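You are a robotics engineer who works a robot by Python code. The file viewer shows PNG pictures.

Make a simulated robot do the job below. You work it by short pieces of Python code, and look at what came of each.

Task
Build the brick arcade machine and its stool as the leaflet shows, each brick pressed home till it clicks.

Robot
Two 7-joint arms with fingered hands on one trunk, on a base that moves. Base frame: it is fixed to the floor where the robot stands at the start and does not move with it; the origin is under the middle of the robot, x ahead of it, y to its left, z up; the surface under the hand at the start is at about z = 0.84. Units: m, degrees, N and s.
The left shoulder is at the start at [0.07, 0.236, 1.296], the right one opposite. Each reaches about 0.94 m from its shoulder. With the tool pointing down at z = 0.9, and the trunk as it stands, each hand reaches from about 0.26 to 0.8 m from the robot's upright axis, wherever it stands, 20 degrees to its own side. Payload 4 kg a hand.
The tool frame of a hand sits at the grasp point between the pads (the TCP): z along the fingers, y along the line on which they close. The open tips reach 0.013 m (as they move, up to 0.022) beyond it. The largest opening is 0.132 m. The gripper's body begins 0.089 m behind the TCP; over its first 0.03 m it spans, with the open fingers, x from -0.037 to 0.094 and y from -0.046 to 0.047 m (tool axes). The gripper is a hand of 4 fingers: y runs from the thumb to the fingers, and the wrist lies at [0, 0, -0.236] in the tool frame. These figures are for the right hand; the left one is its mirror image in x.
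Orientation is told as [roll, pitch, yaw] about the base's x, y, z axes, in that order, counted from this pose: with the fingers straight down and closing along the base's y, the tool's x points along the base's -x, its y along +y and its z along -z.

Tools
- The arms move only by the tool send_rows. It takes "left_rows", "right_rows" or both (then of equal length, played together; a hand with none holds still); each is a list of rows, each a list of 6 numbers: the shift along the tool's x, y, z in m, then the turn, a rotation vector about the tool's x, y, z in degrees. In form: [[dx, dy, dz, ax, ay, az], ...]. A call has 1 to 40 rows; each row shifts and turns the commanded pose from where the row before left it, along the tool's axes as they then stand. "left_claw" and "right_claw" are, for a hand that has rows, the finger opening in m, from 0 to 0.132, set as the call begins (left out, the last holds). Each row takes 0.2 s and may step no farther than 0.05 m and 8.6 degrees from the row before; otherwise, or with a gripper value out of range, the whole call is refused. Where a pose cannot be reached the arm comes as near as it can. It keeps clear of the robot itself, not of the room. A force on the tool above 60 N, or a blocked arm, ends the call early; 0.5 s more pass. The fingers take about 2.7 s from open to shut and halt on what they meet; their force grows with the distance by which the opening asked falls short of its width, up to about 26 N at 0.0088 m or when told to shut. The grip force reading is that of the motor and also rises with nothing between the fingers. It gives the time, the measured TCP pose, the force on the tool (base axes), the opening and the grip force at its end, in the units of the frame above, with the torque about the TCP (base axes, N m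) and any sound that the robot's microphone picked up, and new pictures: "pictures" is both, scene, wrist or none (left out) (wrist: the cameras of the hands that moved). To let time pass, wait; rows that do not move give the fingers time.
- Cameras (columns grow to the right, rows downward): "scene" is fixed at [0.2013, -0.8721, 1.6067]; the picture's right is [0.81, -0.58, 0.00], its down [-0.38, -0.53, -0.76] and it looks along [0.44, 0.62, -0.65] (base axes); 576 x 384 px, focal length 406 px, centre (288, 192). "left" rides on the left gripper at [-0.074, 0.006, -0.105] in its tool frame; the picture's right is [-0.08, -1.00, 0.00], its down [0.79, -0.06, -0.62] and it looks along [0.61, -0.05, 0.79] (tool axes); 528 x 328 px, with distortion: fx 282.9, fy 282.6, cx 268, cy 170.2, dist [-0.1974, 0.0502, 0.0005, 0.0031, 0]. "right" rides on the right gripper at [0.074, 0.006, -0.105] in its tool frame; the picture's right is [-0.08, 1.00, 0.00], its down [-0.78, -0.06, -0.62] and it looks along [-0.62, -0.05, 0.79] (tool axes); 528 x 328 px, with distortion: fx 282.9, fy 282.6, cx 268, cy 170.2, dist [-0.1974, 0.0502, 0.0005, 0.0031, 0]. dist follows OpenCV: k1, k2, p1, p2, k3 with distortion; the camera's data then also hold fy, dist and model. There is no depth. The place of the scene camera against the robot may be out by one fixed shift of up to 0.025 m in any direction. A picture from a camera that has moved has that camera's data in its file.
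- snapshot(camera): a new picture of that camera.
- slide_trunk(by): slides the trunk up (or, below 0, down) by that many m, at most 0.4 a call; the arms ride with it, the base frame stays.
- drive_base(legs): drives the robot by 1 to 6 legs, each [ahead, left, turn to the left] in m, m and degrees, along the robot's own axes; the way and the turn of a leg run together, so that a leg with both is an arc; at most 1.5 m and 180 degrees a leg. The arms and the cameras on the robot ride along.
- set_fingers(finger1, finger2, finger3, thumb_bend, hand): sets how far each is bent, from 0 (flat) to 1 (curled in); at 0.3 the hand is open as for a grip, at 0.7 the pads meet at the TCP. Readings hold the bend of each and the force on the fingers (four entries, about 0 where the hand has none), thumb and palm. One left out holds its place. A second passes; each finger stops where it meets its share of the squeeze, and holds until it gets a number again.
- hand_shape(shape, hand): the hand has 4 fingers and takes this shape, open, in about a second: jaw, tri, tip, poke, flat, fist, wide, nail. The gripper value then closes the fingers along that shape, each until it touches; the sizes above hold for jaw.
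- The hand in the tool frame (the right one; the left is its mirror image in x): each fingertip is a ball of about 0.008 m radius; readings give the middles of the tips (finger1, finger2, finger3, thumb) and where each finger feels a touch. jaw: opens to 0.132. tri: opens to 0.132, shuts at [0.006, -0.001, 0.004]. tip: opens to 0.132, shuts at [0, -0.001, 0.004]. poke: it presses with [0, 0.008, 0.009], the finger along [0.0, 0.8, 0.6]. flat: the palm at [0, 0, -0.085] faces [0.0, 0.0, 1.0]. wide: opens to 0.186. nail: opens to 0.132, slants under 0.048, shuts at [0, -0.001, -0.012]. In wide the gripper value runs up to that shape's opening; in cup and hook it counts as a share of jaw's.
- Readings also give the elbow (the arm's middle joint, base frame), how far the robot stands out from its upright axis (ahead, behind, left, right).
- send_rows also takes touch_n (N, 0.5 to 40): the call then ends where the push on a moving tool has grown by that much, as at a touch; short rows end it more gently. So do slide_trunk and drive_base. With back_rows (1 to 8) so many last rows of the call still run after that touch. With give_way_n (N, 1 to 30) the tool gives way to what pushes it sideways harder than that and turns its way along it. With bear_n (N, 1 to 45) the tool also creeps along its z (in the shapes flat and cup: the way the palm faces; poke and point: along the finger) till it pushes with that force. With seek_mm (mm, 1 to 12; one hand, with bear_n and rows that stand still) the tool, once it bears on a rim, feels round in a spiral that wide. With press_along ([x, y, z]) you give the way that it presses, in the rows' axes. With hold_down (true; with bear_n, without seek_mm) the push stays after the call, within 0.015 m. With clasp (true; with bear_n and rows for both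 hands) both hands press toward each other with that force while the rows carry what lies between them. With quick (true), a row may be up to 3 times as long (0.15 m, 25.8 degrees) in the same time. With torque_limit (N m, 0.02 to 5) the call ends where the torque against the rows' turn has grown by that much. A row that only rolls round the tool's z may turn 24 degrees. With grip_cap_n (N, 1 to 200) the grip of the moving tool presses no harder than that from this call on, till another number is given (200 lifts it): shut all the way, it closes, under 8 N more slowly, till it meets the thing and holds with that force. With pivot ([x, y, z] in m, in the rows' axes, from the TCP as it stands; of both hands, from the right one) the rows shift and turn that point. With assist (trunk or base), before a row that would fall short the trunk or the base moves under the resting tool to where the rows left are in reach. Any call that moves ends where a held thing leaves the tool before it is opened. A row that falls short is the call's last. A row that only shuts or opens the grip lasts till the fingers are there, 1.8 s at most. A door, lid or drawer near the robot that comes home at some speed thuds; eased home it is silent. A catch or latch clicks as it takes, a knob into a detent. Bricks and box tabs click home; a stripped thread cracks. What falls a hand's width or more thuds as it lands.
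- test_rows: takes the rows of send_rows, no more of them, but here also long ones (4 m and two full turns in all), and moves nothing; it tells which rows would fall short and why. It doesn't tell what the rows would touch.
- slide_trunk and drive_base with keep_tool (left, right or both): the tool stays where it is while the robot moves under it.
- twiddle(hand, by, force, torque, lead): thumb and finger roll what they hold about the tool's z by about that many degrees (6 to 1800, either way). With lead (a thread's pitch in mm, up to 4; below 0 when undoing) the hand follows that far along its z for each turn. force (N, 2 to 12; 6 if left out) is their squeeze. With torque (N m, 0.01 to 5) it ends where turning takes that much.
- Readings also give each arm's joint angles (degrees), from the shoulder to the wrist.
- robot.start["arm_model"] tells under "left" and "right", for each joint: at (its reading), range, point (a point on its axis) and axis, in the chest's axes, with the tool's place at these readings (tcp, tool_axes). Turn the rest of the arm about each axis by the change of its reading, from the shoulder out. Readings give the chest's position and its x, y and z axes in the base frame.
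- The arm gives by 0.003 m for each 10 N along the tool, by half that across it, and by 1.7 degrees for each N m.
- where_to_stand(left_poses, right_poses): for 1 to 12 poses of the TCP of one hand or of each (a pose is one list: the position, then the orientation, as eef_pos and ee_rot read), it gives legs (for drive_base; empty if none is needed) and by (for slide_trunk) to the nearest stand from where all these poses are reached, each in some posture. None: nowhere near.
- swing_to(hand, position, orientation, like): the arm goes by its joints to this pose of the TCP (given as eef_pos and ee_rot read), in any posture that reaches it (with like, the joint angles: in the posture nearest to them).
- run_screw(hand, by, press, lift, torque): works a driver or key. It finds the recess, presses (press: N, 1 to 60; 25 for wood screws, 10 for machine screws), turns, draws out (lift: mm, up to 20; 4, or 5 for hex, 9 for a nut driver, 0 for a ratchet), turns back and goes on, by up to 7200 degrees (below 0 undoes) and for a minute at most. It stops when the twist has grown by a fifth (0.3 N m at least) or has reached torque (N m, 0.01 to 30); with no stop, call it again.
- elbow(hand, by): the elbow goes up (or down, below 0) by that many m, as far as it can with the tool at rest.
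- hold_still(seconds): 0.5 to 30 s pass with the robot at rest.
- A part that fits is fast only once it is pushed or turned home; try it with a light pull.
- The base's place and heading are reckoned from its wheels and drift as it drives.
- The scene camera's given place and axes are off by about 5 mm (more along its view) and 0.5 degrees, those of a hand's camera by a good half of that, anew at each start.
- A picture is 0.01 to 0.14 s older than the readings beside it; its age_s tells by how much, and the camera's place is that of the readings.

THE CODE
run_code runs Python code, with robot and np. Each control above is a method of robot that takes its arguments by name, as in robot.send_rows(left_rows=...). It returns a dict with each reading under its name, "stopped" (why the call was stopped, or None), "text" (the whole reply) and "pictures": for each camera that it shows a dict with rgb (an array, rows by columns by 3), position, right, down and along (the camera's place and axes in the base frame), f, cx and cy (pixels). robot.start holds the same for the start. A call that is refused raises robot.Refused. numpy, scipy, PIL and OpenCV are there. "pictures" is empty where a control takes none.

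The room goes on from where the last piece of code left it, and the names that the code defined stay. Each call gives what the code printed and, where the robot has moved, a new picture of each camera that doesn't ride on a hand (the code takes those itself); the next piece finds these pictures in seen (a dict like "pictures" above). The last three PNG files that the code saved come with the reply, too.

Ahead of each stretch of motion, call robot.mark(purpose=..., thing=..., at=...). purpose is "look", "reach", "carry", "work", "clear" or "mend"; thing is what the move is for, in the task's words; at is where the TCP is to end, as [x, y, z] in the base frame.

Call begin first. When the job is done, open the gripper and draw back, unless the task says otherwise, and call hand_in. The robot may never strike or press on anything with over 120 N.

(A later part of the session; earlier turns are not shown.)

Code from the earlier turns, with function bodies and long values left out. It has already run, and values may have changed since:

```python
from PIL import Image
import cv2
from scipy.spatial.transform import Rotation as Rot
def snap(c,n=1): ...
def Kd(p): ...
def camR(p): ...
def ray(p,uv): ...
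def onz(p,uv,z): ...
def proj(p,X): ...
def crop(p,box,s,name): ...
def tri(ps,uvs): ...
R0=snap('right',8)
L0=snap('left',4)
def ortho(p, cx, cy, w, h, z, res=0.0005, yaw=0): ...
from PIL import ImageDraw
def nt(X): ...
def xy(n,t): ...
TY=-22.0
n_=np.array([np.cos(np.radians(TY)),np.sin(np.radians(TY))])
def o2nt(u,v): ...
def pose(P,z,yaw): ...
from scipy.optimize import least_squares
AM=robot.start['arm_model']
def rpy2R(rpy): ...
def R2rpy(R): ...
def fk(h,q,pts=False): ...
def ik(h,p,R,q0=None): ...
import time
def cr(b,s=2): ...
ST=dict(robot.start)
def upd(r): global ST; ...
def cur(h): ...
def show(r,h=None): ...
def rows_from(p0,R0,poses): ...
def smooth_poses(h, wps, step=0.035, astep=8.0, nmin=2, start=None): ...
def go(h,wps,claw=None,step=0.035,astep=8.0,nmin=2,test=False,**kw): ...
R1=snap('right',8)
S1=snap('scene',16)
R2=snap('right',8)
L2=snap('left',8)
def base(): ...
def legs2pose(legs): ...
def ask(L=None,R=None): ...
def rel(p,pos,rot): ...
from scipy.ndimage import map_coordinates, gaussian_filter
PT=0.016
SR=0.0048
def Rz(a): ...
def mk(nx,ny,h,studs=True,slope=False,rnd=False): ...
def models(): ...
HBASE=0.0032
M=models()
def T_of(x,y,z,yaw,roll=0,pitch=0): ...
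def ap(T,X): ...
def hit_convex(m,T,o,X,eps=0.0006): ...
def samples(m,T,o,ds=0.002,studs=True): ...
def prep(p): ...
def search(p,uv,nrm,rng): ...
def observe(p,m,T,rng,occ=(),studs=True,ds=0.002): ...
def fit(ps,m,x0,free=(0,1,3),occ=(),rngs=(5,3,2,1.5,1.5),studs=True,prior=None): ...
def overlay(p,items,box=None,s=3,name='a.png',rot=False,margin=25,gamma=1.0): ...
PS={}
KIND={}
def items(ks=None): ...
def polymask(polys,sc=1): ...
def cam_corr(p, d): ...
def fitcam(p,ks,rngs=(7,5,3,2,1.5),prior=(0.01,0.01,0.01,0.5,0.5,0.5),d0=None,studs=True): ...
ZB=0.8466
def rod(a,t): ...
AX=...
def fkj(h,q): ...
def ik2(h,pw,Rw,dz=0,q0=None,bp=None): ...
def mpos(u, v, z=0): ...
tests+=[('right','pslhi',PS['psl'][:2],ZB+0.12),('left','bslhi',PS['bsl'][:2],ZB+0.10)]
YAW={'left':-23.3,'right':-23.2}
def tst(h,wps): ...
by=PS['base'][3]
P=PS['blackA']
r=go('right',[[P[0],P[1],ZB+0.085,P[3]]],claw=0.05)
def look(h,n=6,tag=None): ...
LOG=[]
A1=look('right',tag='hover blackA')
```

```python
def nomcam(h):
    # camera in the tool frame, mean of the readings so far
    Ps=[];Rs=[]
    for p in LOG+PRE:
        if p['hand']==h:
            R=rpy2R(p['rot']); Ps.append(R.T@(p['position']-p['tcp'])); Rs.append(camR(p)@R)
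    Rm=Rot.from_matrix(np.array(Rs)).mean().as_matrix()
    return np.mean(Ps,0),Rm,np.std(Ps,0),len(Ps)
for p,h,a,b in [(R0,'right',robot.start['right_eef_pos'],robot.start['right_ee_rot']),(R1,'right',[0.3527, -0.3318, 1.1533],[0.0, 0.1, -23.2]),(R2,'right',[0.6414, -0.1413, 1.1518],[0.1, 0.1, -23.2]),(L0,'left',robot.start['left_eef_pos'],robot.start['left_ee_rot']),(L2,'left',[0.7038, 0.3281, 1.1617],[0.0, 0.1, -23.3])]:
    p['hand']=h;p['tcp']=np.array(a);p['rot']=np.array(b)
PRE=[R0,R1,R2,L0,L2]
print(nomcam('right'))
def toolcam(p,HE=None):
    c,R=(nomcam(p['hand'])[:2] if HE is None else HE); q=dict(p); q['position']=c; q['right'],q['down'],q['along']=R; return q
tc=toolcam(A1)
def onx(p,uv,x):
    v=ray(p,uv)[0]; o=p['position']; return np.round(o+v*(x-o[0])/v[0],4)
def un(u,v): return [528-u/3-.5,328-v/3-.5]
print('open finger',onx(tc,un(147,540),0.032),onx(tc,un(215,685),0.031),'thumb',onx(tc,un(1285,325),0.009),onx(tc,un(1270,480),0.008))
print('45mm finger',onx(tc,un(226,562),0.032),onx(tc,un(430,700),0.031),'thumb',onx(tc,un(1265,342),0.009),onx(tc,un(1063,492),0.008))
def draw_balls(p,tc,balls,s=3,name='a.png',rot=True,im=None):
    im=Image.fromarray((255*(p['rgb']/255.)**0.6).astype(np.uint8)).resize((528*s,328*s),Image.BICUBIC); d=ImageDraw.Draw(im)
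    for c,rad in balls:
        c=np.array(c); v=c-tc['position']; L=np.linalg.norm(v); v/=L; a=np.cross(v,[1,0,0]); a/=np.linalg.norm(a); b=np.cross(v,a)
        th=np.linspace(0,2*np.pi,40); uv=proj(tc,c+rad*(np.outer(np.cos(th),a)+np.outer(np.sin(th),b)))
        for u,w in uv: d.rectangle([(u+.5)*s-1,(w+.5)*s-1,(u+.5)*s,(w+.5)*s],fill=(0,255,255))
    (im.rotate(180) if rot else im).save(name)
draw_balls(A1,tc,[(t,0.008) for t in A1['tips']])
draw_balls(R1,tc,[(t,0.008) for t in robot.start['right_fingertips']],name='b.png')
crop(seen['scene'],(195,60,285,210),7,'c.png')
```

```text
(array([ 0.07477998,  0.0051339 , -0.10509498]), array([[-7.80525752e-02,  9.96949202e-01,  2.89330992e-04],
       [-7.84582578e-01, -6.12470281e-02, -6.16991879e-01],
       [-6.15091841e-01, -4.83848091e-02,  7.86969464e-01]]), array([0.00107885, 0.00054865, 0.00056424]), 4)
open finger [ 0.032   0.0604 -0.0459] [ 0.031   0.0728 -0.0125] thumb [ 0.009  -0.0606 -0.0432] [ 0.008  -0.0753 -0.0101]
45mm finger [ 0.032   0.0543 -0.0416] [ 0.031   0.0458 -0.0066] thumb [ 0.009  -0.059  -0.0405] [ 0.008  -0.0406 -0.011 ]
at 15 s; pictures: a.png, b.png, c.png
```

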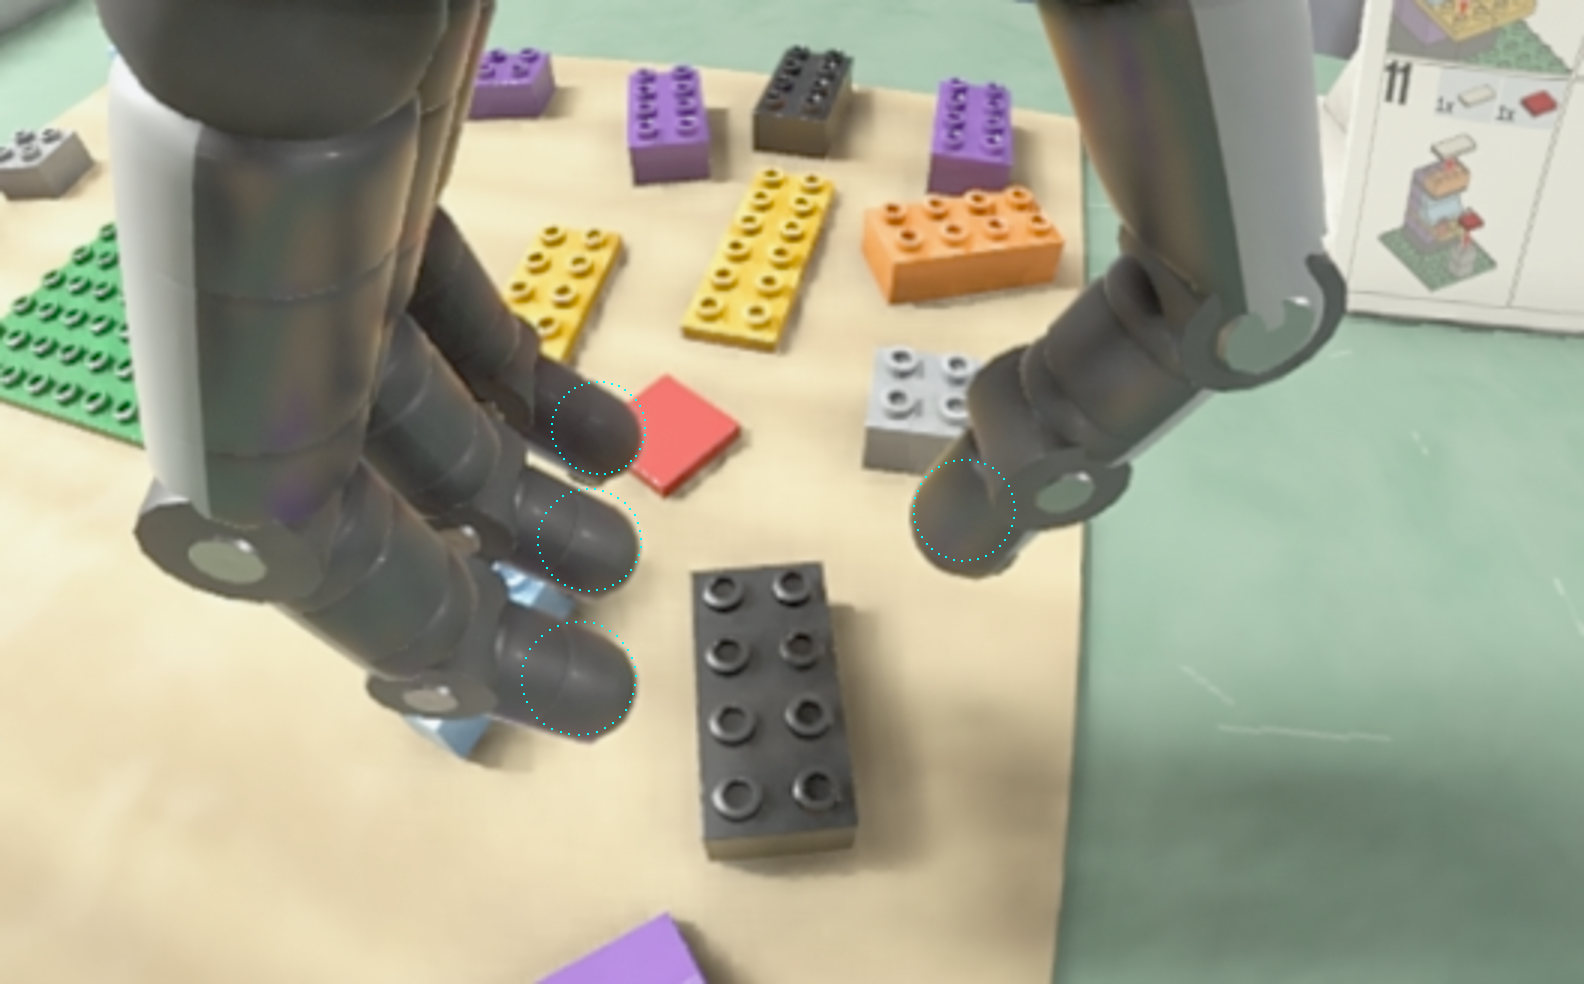

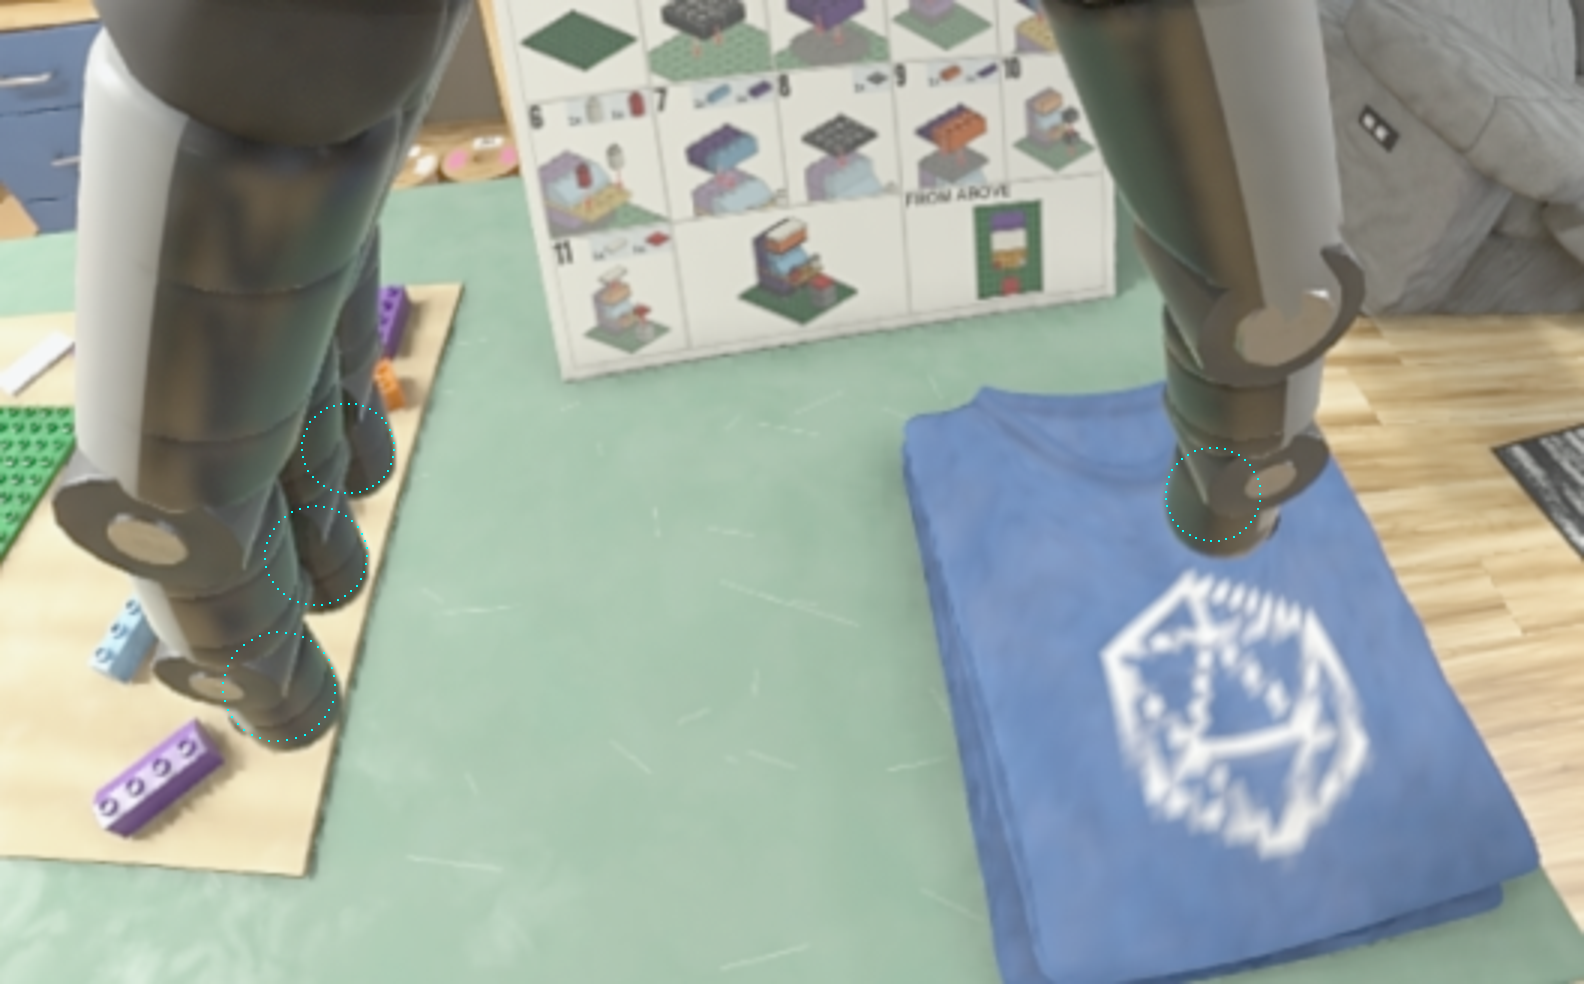

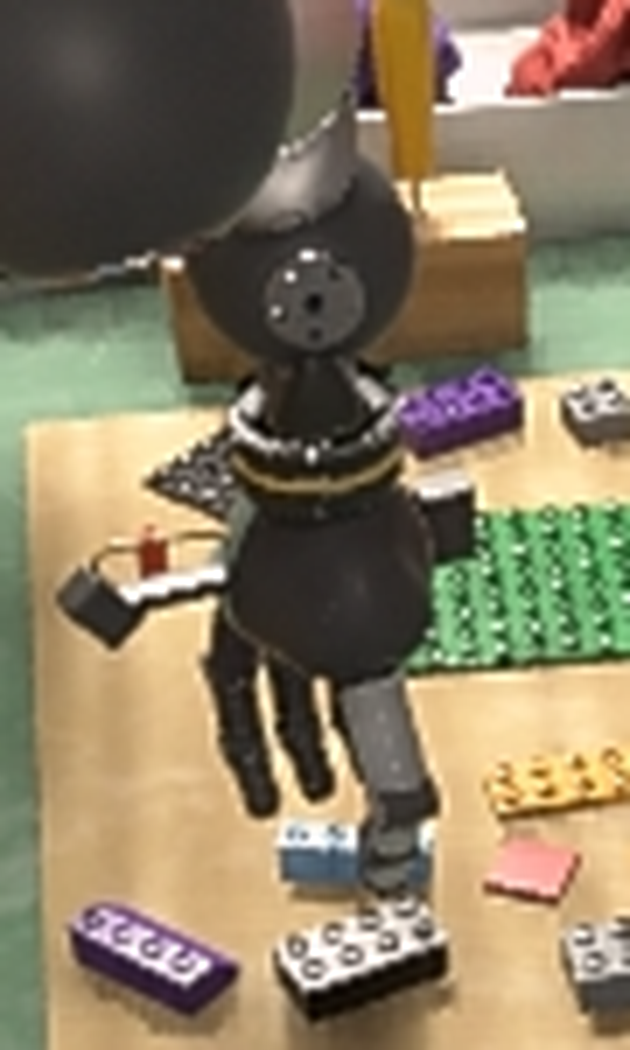

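```python
def finger_chain(tip,thumb=False):
    # joints (knuckle, PIP, DIP, tip) in the tool frame from a fingertip reading
    x,y,z=tip; a=abs(y)
    if thumb: K=[0.009,0.030,0.075]; pip=[(0.050,-0.038),(0.059,-0.0405),(0.0606,-0.0432)]; dip=[(0.023,-0.009),(0.0406,-0.011),(0.0753,-0.0111)]; s=-1; z0=0.0035
    else: K=[0.008,0.029,0.074,0.103]; pip=[(0.046,-0.038),(0.0543,-0.0416),(0.0604,-0.046),(0.068,-0.052)]; dip=[(0.027,-0.004),(0.0458,-0.0066),(0.0728,-0.0125),(0.092,-0.027)]; s=1; z0=np.interp(a,[0.074,0.103],[0.005,-0.013])
    f=lambda T:(np.interp(a,K,[t[0] for t in T]),np.interp(a,K,[t[1] for t in T]))
    P,D=f(pip),f(dip); dz=z-z0
    return np.array([[x,s*0.036,-0.095],[x,s*P[0],P[1]+0.2*dz],[x,s*D[0],D[1]+0.5*dz],[x,y,z]])
def hand_spheres(tips,h='right',body=True):
    S=[]
    for i,t in enumerate(tips):
        C=finger_chain(t,i==3); rr=[0.012,0.0115,0.0095,0.008] if i<3 else [0.013,0.012,0.010,0.0088]
        for j in range(3):
            for u in np.linspace(0,1,7 if j<2 else 6)[(0 if j==0 else 1):]: S.append([*(C[j]+(C[j+1]-C[j])*u),rr[j]+(rr[j+1]-rr[j])*u,i,j])
    if body:
        sx=1 if h=='right' else -1
        S+=[[0,0,-0.125,0.046,4,0],[sx*0.08,0.006,-0.11,0.018,5,0],[sx*0.055,0.006,-0.115,0.01,5,0]]
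    return np.array(S)
def handmask(p,grow=0.0022):
    tc=toolcam(p); m=np.zeros((328,528),np.uint8); th=np.linspace(0,2*np.pi,24)
    for x,y,z,rad,i,j in hand_spheres(p['tips'],p['hand'],False):
        c=np.array([x,y,z]); v=c-tc['position']; v/=np.linalg.norm(v); a=np.cross(v,[1,0,0]); a/=np.linalg.norm(a); b=np.cross(v,a)
        X=c+(rad+(grow if j<2 else grow*0.7))*(np.outer(np.cos(th),a)+np.outer(np.sin(th),b)); Xc=(X-tc['position'])@camR(tc).T
        if (np.hypot(Xc[:,0],Xc[:,1])>2.0*Xc[:,2]).any(): continue
        cv2.fillPoly(m,[np.int32(np.round(proj(tc,X)))],1)
    return m>0
A1['mask']=handmask(A1)
im=A1['rgb'].copy(); im[A1['mask']]=im[A1['mask']]//2+np.array([100,0,0],np.uint8); Image.fromarray(im).rotate(180).resize((1056,656)).save('c.png')
def near(k,r=0.11): return [(M[KIND[j]],T_of(*PS[j])) for j in PS if j!=k and j not in HELD and np.linalg.norm(PS[j][:2]-PS[k][:2])<r]
HELD=set()
def bundle(pics,ks,rngs=(3,2,1.5,1.5),verbose=True,freez=True):
    # pics carry 'd' (correction) and 'pr' (its prior); parts lie on the board
    global ZB
    sc=np.array([1e-3]*3+[.1]*3); ks=list(ks); nk=len(ks); P0=np.array([PS[k].copy() for k in ks])
    for rng in rngs:
        O=[]
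        for i,p in enumerate(pics):
            prep(p); q=cam_corr(p,p['d'])
            for j,k in enumerate(ks):
                if k in p.get('skip',()): continue
                o=observe(q,M[KIND[k]],T_of(*PS[k]),rng,near(k),rng<=2 and p.get('hand') is not None,0.003)
                if o and len(o['P'])>8: O.append((i,j,o))
        def unpack(x):
            D=x[:6*len(pics)].reshape(-1,6)*sc; Pp=np.array([PS[k].copy() for k in ks]); y=x[6*len(pics):-1].reshape(-1,3)
            Pp[:,:2]+=y[:,:2]*1e-3; Pp[:,3]+=y[:,2]; Pp[:,2]+=x[-1]*1e-3; return D,Pp
        def f(x):
            D,Pp=unpack(x); C=[cam_corr(p,d) for p,d in zip(pics,D)]; Ts=[T_of(*a) for a in Pp]; r=[]
            for i,c in enumerate(C):
                oo=[(j,o) for ii,j,o in O if ii==i]
                if oo: r.append(((proj(c,np.vstack([ap(Ts[j],o['P']) for j,o in oo]))-np.vstack([o['q'] for j,o in oo]))*np.vstack([o['n'] for j,o in oo])).sum(1)*np.concatenate([o['w'] for j,o in oo]))
            r=np.concatenate(r); r=np.sign(r)*np.sqrt(2*0.09*(np.sqrt(1+(r/0.3)**2)-1))
            return np.r_[r,np.concatenate([d/p['pr']*1.0 for p,d in zip(pics,D)]),((Pp-P0)[:,:2]*30).ravel(),(Pp-P0)[:,3]*0.03,x[-1]*(0.01 if freez else 100)]
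        x0=np.r_[np.concatenate([p['d']/sc for p in pics]),np.zeros(3*nk+1)]
        s=least_squares(f,x0,max_nfev=8); D,Pp=unpack(s.x)
        for p,d in zip(pics,D): p['d']=d
        for k,a in zip(ks,Pp): PS[k]=a
        ZB+=s.x[-1]*1e-3
    if verbose:
        print('ZB',round(ZB,4),'res',np.median(np.abs(s.fun)).round(3))
        for p in pics: print(np.round(p['d'][:3]*1000,1),np.round(p['d'][3:],2))
HP_=np.array([.001,.001,.001,.25,.25,.25])
for p,pr in [(S1,[.03,.03,.03,1,1,1]),(R2,HP_),(A1,HP_),(R0,[.01,.01,.003,.5,.5,.5])]:
    p['pr']=np.array(pr); p['d']=fitcam(p,list(PS),rngs=(5,3,2),prior=np.array(pr)*2,studs=False)[0]
t0=time.time(); bundle([S1,R2,A1,R0],list(PS)); print(time.time()-t0)
for k in PS: print(k,nt(PS[k][:3])[0],round(PS[k][3]-TY,1))
overlay(cam_corr(A1,A1['d']),items(),(100,0,420,328),4,'a.png',rot=True,gamma=0.7)
```

```text
ZB 0.8409 res 0.202
[ -0.4   4.5 -30.7] [-0.25  0.34  0.35]
[ 1.5  0.4 -0.3] [-0.34 -0.14 -0.26]
[-1.4 -0.8  0.5] [-0.09 -0.18 -0.08]
[-1.3  2.2 -4.2] [ 0.04 -0.43 -0.02]
13.069110870361328
base [0.739 0.375 0.841] -7.1
blackA [0.605 0.117 0.841] 15.2
blackB [0.882 0.151 0.841] -3.6
pur1 [0.864 0.077 0.841] -1.1
pur2 [0.851 0.205 0.841] 17.3
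pur3 [0.877 0.305 0.841] 96.0
pur4 [0.726 0.531 0.841] 18.4
yel1 [0.727 0.216 0.841] 0.3
yel2 [0.776 0.146 0.841] -4.3
orange [0.786 0.08  0.841] -66.4
grey1 [0.701 0.089 0.841] 0.9
grey2 [0.798 0.514 0.841] 4.7
redt [0.686 0.163 0.841] -31.9
whitet [0.871 0.387 0.841] -32.0
blue14 [0.614 0.185 0.841] -17.0
psl [0.524 0.144 0.841] 131.3
bsl [0.914 0.523 0.841] 69.1
blk44 [0.605 0.51  0.841] 41.1
rr [0.557 0.438 0.841] 2.2
wr [0.856 0.453 0.841] 25.8
at 15 s; pictures: c.png, a.png
```

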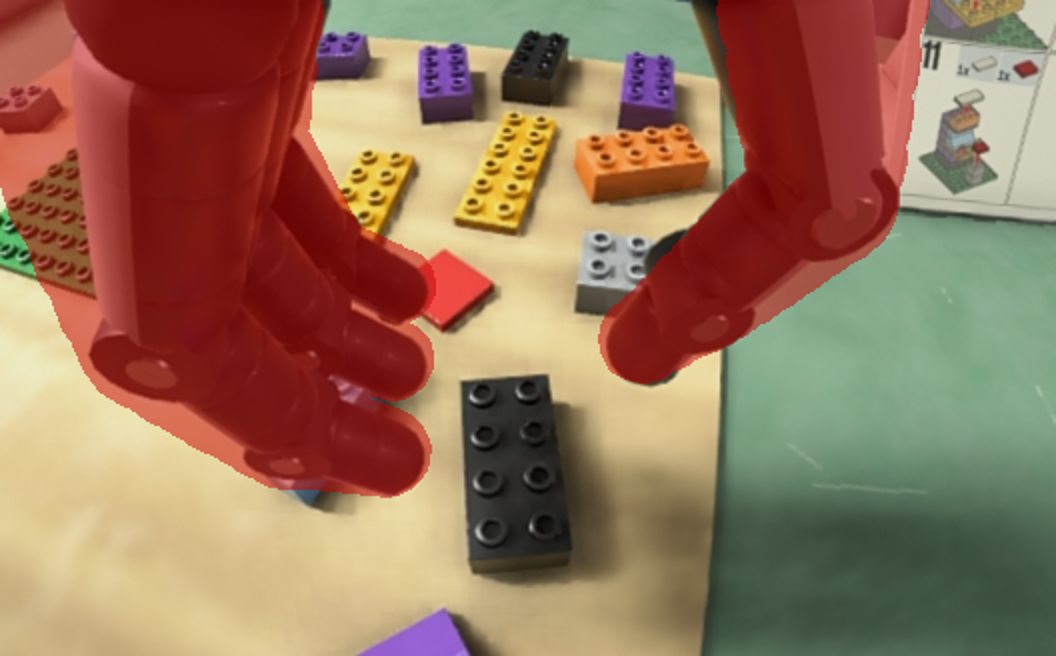

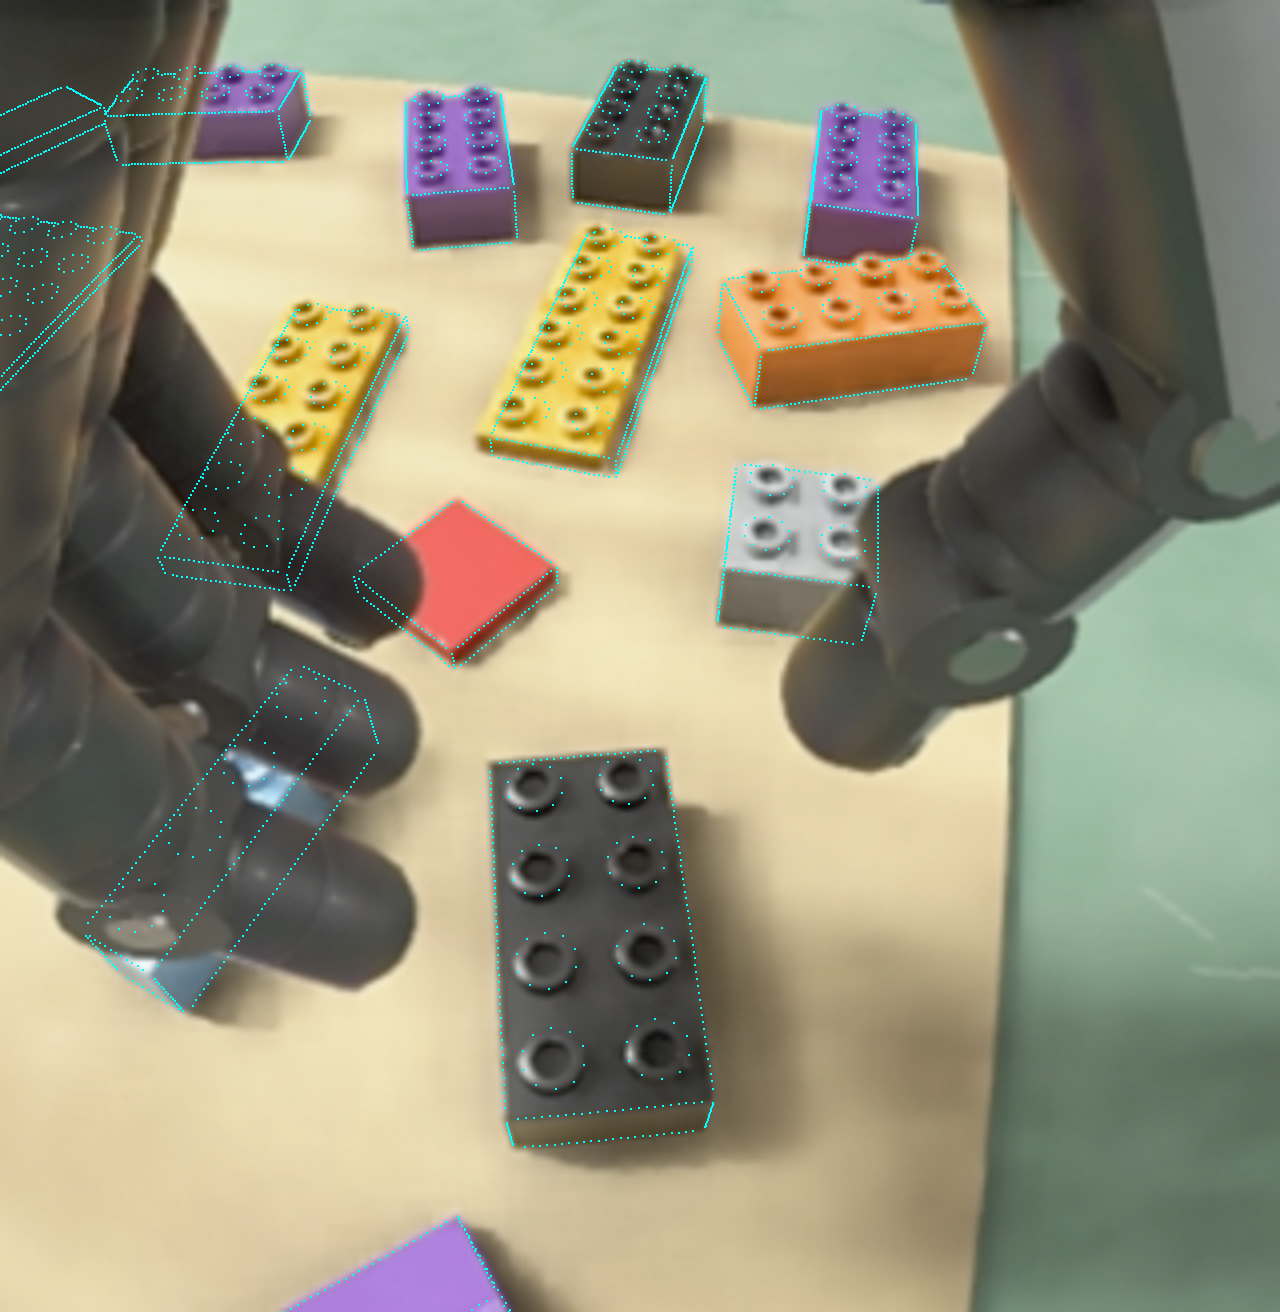

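```python
MODE=['l']
def prep(p):
    key='g'+MODE[0]
    if key not in p:
        I=np.clip(p.get('f32',p['rgb'].astype(np.float32)),0,255)
        if MODE[0]=='l':
            f=np.sqrt(I+8)*16; ch=[f[...,c] for c in range(3)]
        else:
            S=I.sum(-1)+45; ch=[np.sqrt(S/3)*16*0.7,(I[...,0]-I[...,1])/S*450,(I[...,2]-(I[...,0]+I[...,1])/2)/S*450]
        p[key]=[gaussian_filter(c,0.5) for c in ch]
    return p[key]
COL={k:('l' if k[:3] in('bla','blk','gre') else 'c') for k in PS}
def fitk(ps,k,x0=None,m=None,**kw):
    MODE[0]=COL[k]
    return fit(ps,M[KIND[k]] if m is None else m,PS[k] if x0 is None else x0,occ=kw.pop('occ',near(k)),**kw)
cA=cam_corr(A1,A1['d']); cR=cam_corr(R2,R2['d']); cS=cam_corr(S1,S1['d']); c0=cam_corr(R0,R0['d'])
for k in ['yel2','yel1','redt']:
    x,e,n=fitk([cA,cR,c0],k); print(k,nt(x[:3]),x[3]-TY,e,n); PS[k]=x
overlay(cA,items(['yel2','redt','orange','yel1']),(170,150,360,285),8,'a.png',rot=True)
Image.fromarray(A1['rgb']).crop((170,150,360,285)).resize((190*8,135*8),Image.BICUBIC).rotate(180).save('b.png')
```

```text
yel2 [[0.776 0.148 0.841]] -4.266721841487705 0.2876922042275425 869
yel1 [[0.727 0.217 0.841]] 0.87889234822606 0.22404924466511247 728
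redt [[0.686 0.163 0.841]] -31.905425856312853 0.29121528843661515 234
at 15 s; pictures: a.png, b.png
```

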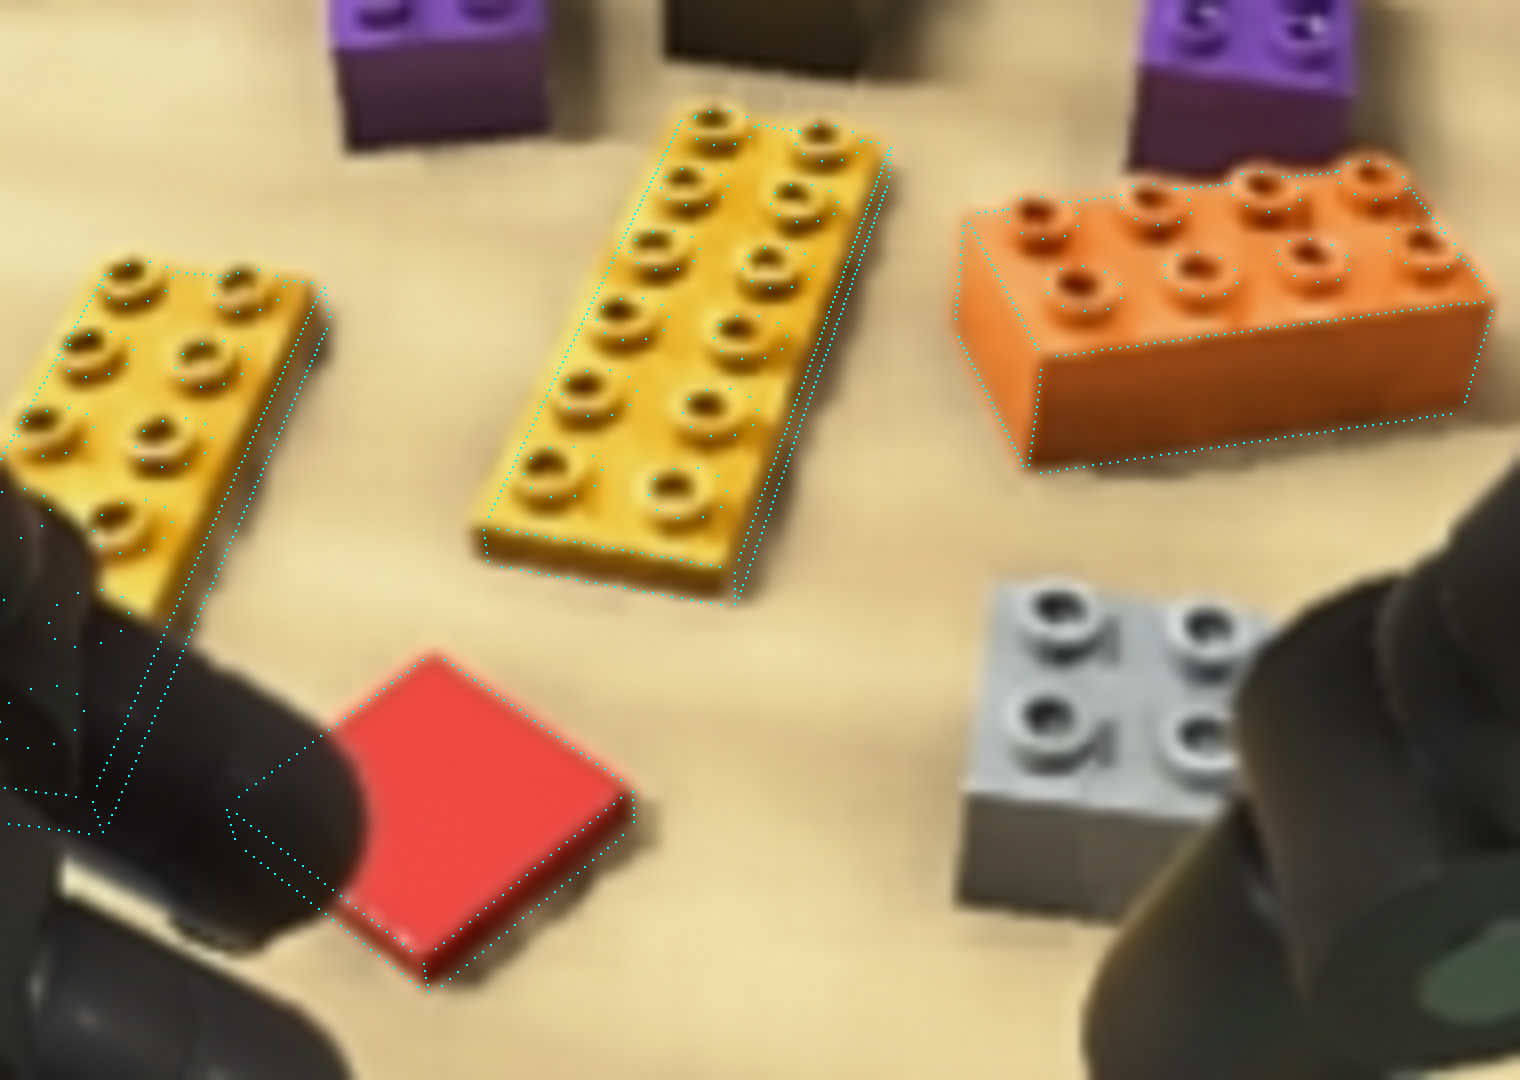

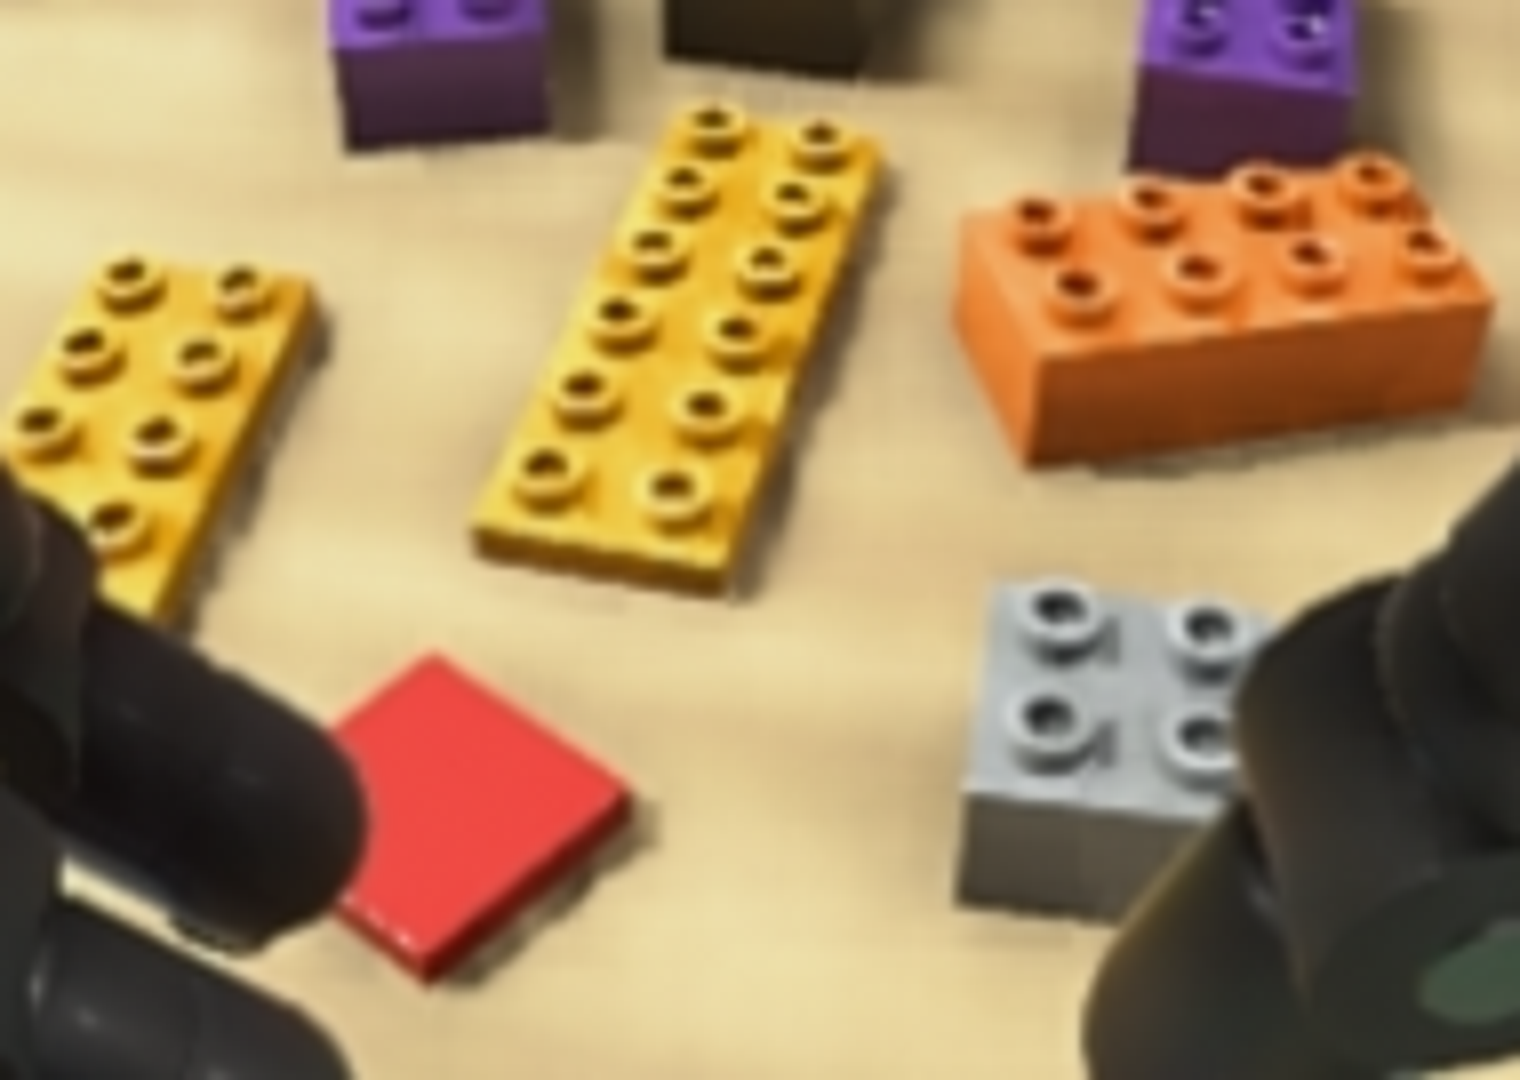

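```python
SH=0.0042
def dist_part(m,T,X):
    Y=ap(np.linalg.inv(T),X); lo,hi=m['V'].min(0),m['V'].max(0)
    if m['rnd']:
        q=np.c_[np.linalg.norm(Y[:,:2],axis=1)-hi[0],np.abs(Y[:,2]-hi[2]/2)-hi[2]/2]
    else: q=np.abs(Y-(lo+hi)/2)-(hi-lo)/2
    d=np.linalg.norm(np.maximum(q,0),axis=1)+np.minimum(q.max(1),0)
    if m['slope']: d=np.maximum(d,(Y@m['N'].T-m['d']).max(1))
    for s in m['S']:
        q=np.c_[np.linalg.norm(Y[:,:2]-s[:2],axis=1)-SR,np.abs(Y[:,2]-s[2]-SH/2)-SH/2]
        d=np.minimum(d,np.linalg.norm(np.maximum(q,0),axis=1)+np.minimum(q.max(1),0))
    return d
def tips_for(shape,w):
    a=w/2+0.008
    if shape=='jaw': return np.array([[0.023,a-.0005,0.005],[0,a-.0005,0.005],[-0.023,a-.0005,0.005],[0,-a-.001,0.0035]])
    return np.array([[0.023,0.103,-0.013],[0,a-.0005,0.005],[-0.023,0.103,-0.013],[0,-a-.001,0.0035]])
def clear(pos,yaw,tips,h='right',skip=(),parts=None,top=3,R=None,up=0.0):
    S=hand_spheres(tips,h); R=rpy2R([0,0,yaw]) if R is None else R; X=S[:,:3]@R.T+np.array(pos); out=[]
    for k,(m,T) in (parts or {k:(M[KIND[k]],T_of(*PS[k])) for k in PS if k not in HELD}).items():
        if k in skip or np.linalg.norm(T[:2,3]-pos[:2])>0.25: continue
        d=np.min([dist_part(m,T,X+[0,0,u]) for u in np.linspace(0,up,1 if up==0 else 5)],0)-S[:,3]; i=np.argmin(d); out.append((round(d[i]*1000,1),k,int(S[i,4]),int(S[i,5])))
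    return sorted(out)[:top]
P=fitk([cA],'blackA')[0]; print(P-PS['blackA']); PS['blackA']=P
for dz in [0.017,0.019,0.021]:
  for w in [0.045,0.04]:
    print(dz,w,'side',clear(np.r_[P[:2],ZB+dz],P[3],tips_for('jaw',w),skip=['blackA']))
print('side flipped',clear(np.r_[P[:2],ZB+0.018],P[3]+180,tips_for('jaw',0.045),skip=['blackA']))
for y in (90,-90): print('ends',y,clear(np.r_[P[:2],ZB+0.018],P[3]+y,tips_for('tip',0.076),skip=['blackA']))
```

```text
[-6.13904734e-05  2.69276685e-05  0.00000000e+00 -1.38695506e-02
  0.00000000e+00  0.00000000e+00]
0.017 0.045 side [(np.float64(-0.2), 'blue14', 2, 1), (np.float64(12.5), 'psl', 0, 2), (np.float64(37.3), 'redt', 2, 2)]
0.017 0.04 side [(np.float64(1.1), 'blue14', 2, 1), (np.float64(12.1), 'psl', 0, 2), (np.float64(37.1), 'redt', 2, 2)]
0.019 0.045 side [(np.float64(0.9), 'blue14', 2, 1), (np.float64(13.6), 'psl', 0, 2), (np.float64(37.6), 'redt', 2, 2)]
0.019 0.04 side [(np.float64(2.1), 'blue14', 2, 1), (np.float64(12.8), 'psl', 0, 2), (np.float64(37.3), 'redt', 2, 2)]
0.021 0.045 side [(np.float64(2.3), 'blue14', 2, 1), (np.float64(15.0), 'psl', 0, 2), (np.float64(38.0), 'redt', 2, 2)]
0.021 0.04 side [(np.float64(3.2), 'blue14', 2, 1), (np.float64(14.2), 'psl', 0, 2), (np.float64(37.7), 'redt', 2, 2)]
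side flipped [(np.float64(16.0), 'blue14', 3, 1), (np.float64(34.6), 'psl', 3, 2), (np.float64(37.3), 'grey1', 0, 1)]
ends 90 [(np.float64(9.2), 'psl', 1, 1), (np.float64(23.1), 'redt', 3, 2), (np.float64(30.2), 'blue14', 3, 2)]
ends -90 [(np.float64(10.0), 'psl', 3, 2), (np.float64(13.0), 'grey1', 2, 2), (np.float64(16.6), 'redt', 0, 2)]
at 15 s; pictures: none, as the robot has not moved
```

```python
HE={h:nomcam(h)[:2] for h in ('left','right')}
def wcam(p):
    # camera pose built from the hand's reading and the mount: a fit in it is relative to that reading
    c,Rc=HE[p['hand']]; R=rpy2R(p['rot']); q=dict(p); q['position']=p['tcp']+R@c; q['right'],q['down'],q['along']=Rc@R.T; return q
def toolcam(p,HE_=None):
    c,R=HE[p['hand']]; q=dict(p); q['position']=c; q['right'],q['down'],q['along']=R; return q
P,e,n=fitk([wcam(A1)],'blackA',free=(0,1,2,3)); print(P,e,n, P-PS['blackA'])
P,e,n=fitk([wcam(A1)],'blackA'); print(P,e,n)
h='right'
tgt=P[:2]+Rz(P[3])[:2,1]*(-0.0005)
robot.mark(purpose='reach',thing='first black 2x4 brick',at=[*tgt,ZB+0.0195])
r=go(h,[[*tgt,ZB+0.05,P[3]],[*tgt,ZB+0.0195,P[3]]],claw=0.046,step=0.02); show(r,h); print(r['right_fingertips'])
A2=look(h,tag='at blackA'); A2['mask']=handmask(A2)
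P2,e,n=fitk([wcam(A2)],'blackA',free=(0,1,2,3)); print(P2,e,n)
print('in tool',rpy2R(A2['rot']).T@(P2[:3]-A2['tcp']))
overlay(wcam(A2),[(M['b24'],T_of(*P2))],None,3,'a.png',rot=True,gamma=0.7)
```

```text
[ 0.60370251 -0.11623801  0.84333709 -6.95311982  0.          0.        ] 0.11137437619895083 178 [-0.00102422  0.00166297  0.00242454 -0.12064475  0.          0.        ]
[ 0.60458366 -0.11633206  0.84091255 -7.02136969  0.          0.        ] 0.19953290408688237 175
t 16.9 stopped None
right eef_pos=[0.6064, -0.1183, 0.8738] ee_rot=[-2.2, -0.4, -7.1] ft_force=[-1.0, -1.7, 32.3] torque=[-1.06, 0.2, -0.01] gripper_width=0.0474 grip_force=0.0 finger forces=[0.0, 0.1, 0.0, 0.1, 8.0, 0.0] joint angles=[112.5, 31.6, -123.9, 125.9, -63.5, 2.3, 73.2]
  > right joints allow a turn about the tool's z of: [100.0, -250.0]
  > stops so far: 1
[[0.0232, 0.0307, 0.0052], [0.0, 0.0309, 0.0056], [-0.0229, 0.0308, 0.0056], [-0.0006, -0.0313, 0.0005]]
[ 0.60396401 -0.11856296  0.82900054 -9.40247361  0.          0.        ] 0.09228820311365293 53
in tool [0.0026975  0.00115745 0.04477029]
at 17 s; pictures: scene, a.png
```

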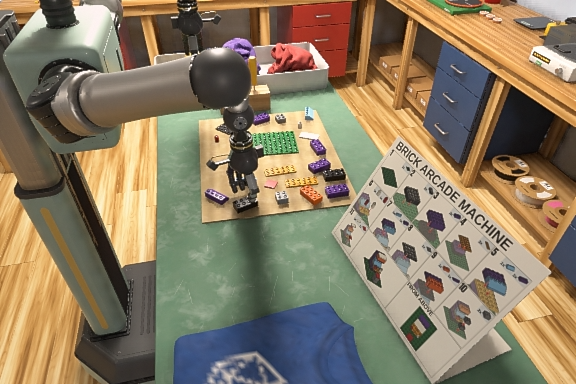

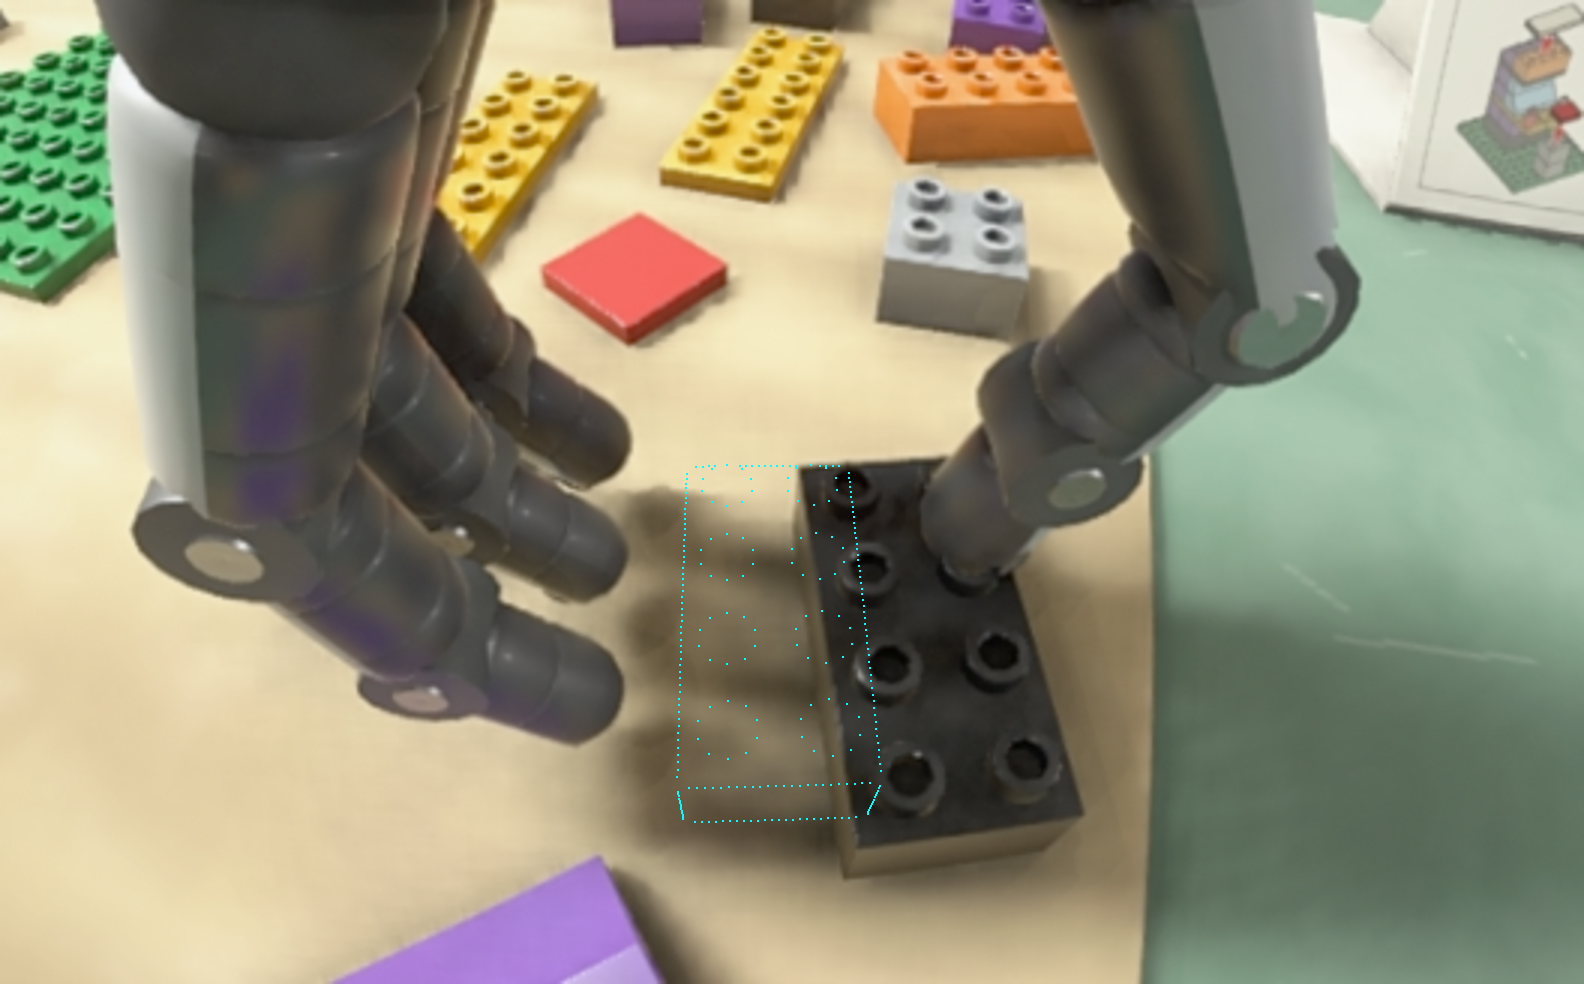

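```python
overlay(A2,items(),None,3,'a.png',rot=True,gamma=0.7)
print(A2['position'],wcam(A2)['position'],A2['along'],wcam(A2)['along'])
S2=snap('scene',8)
overlay(cam_corr(S2,S1['d']),items(),(190,95,365,230),8,'b.png')
```

```text
[ 0.5317 -0.0998  0.9744] [ 0.53260182 -0.09987266  0.97809582] [ 0.6047 -0.1502 -0.7821] [ 0.6060854  -0.15465816 -0.78021878]
at 17 s; pictures: a.png, b.png
```

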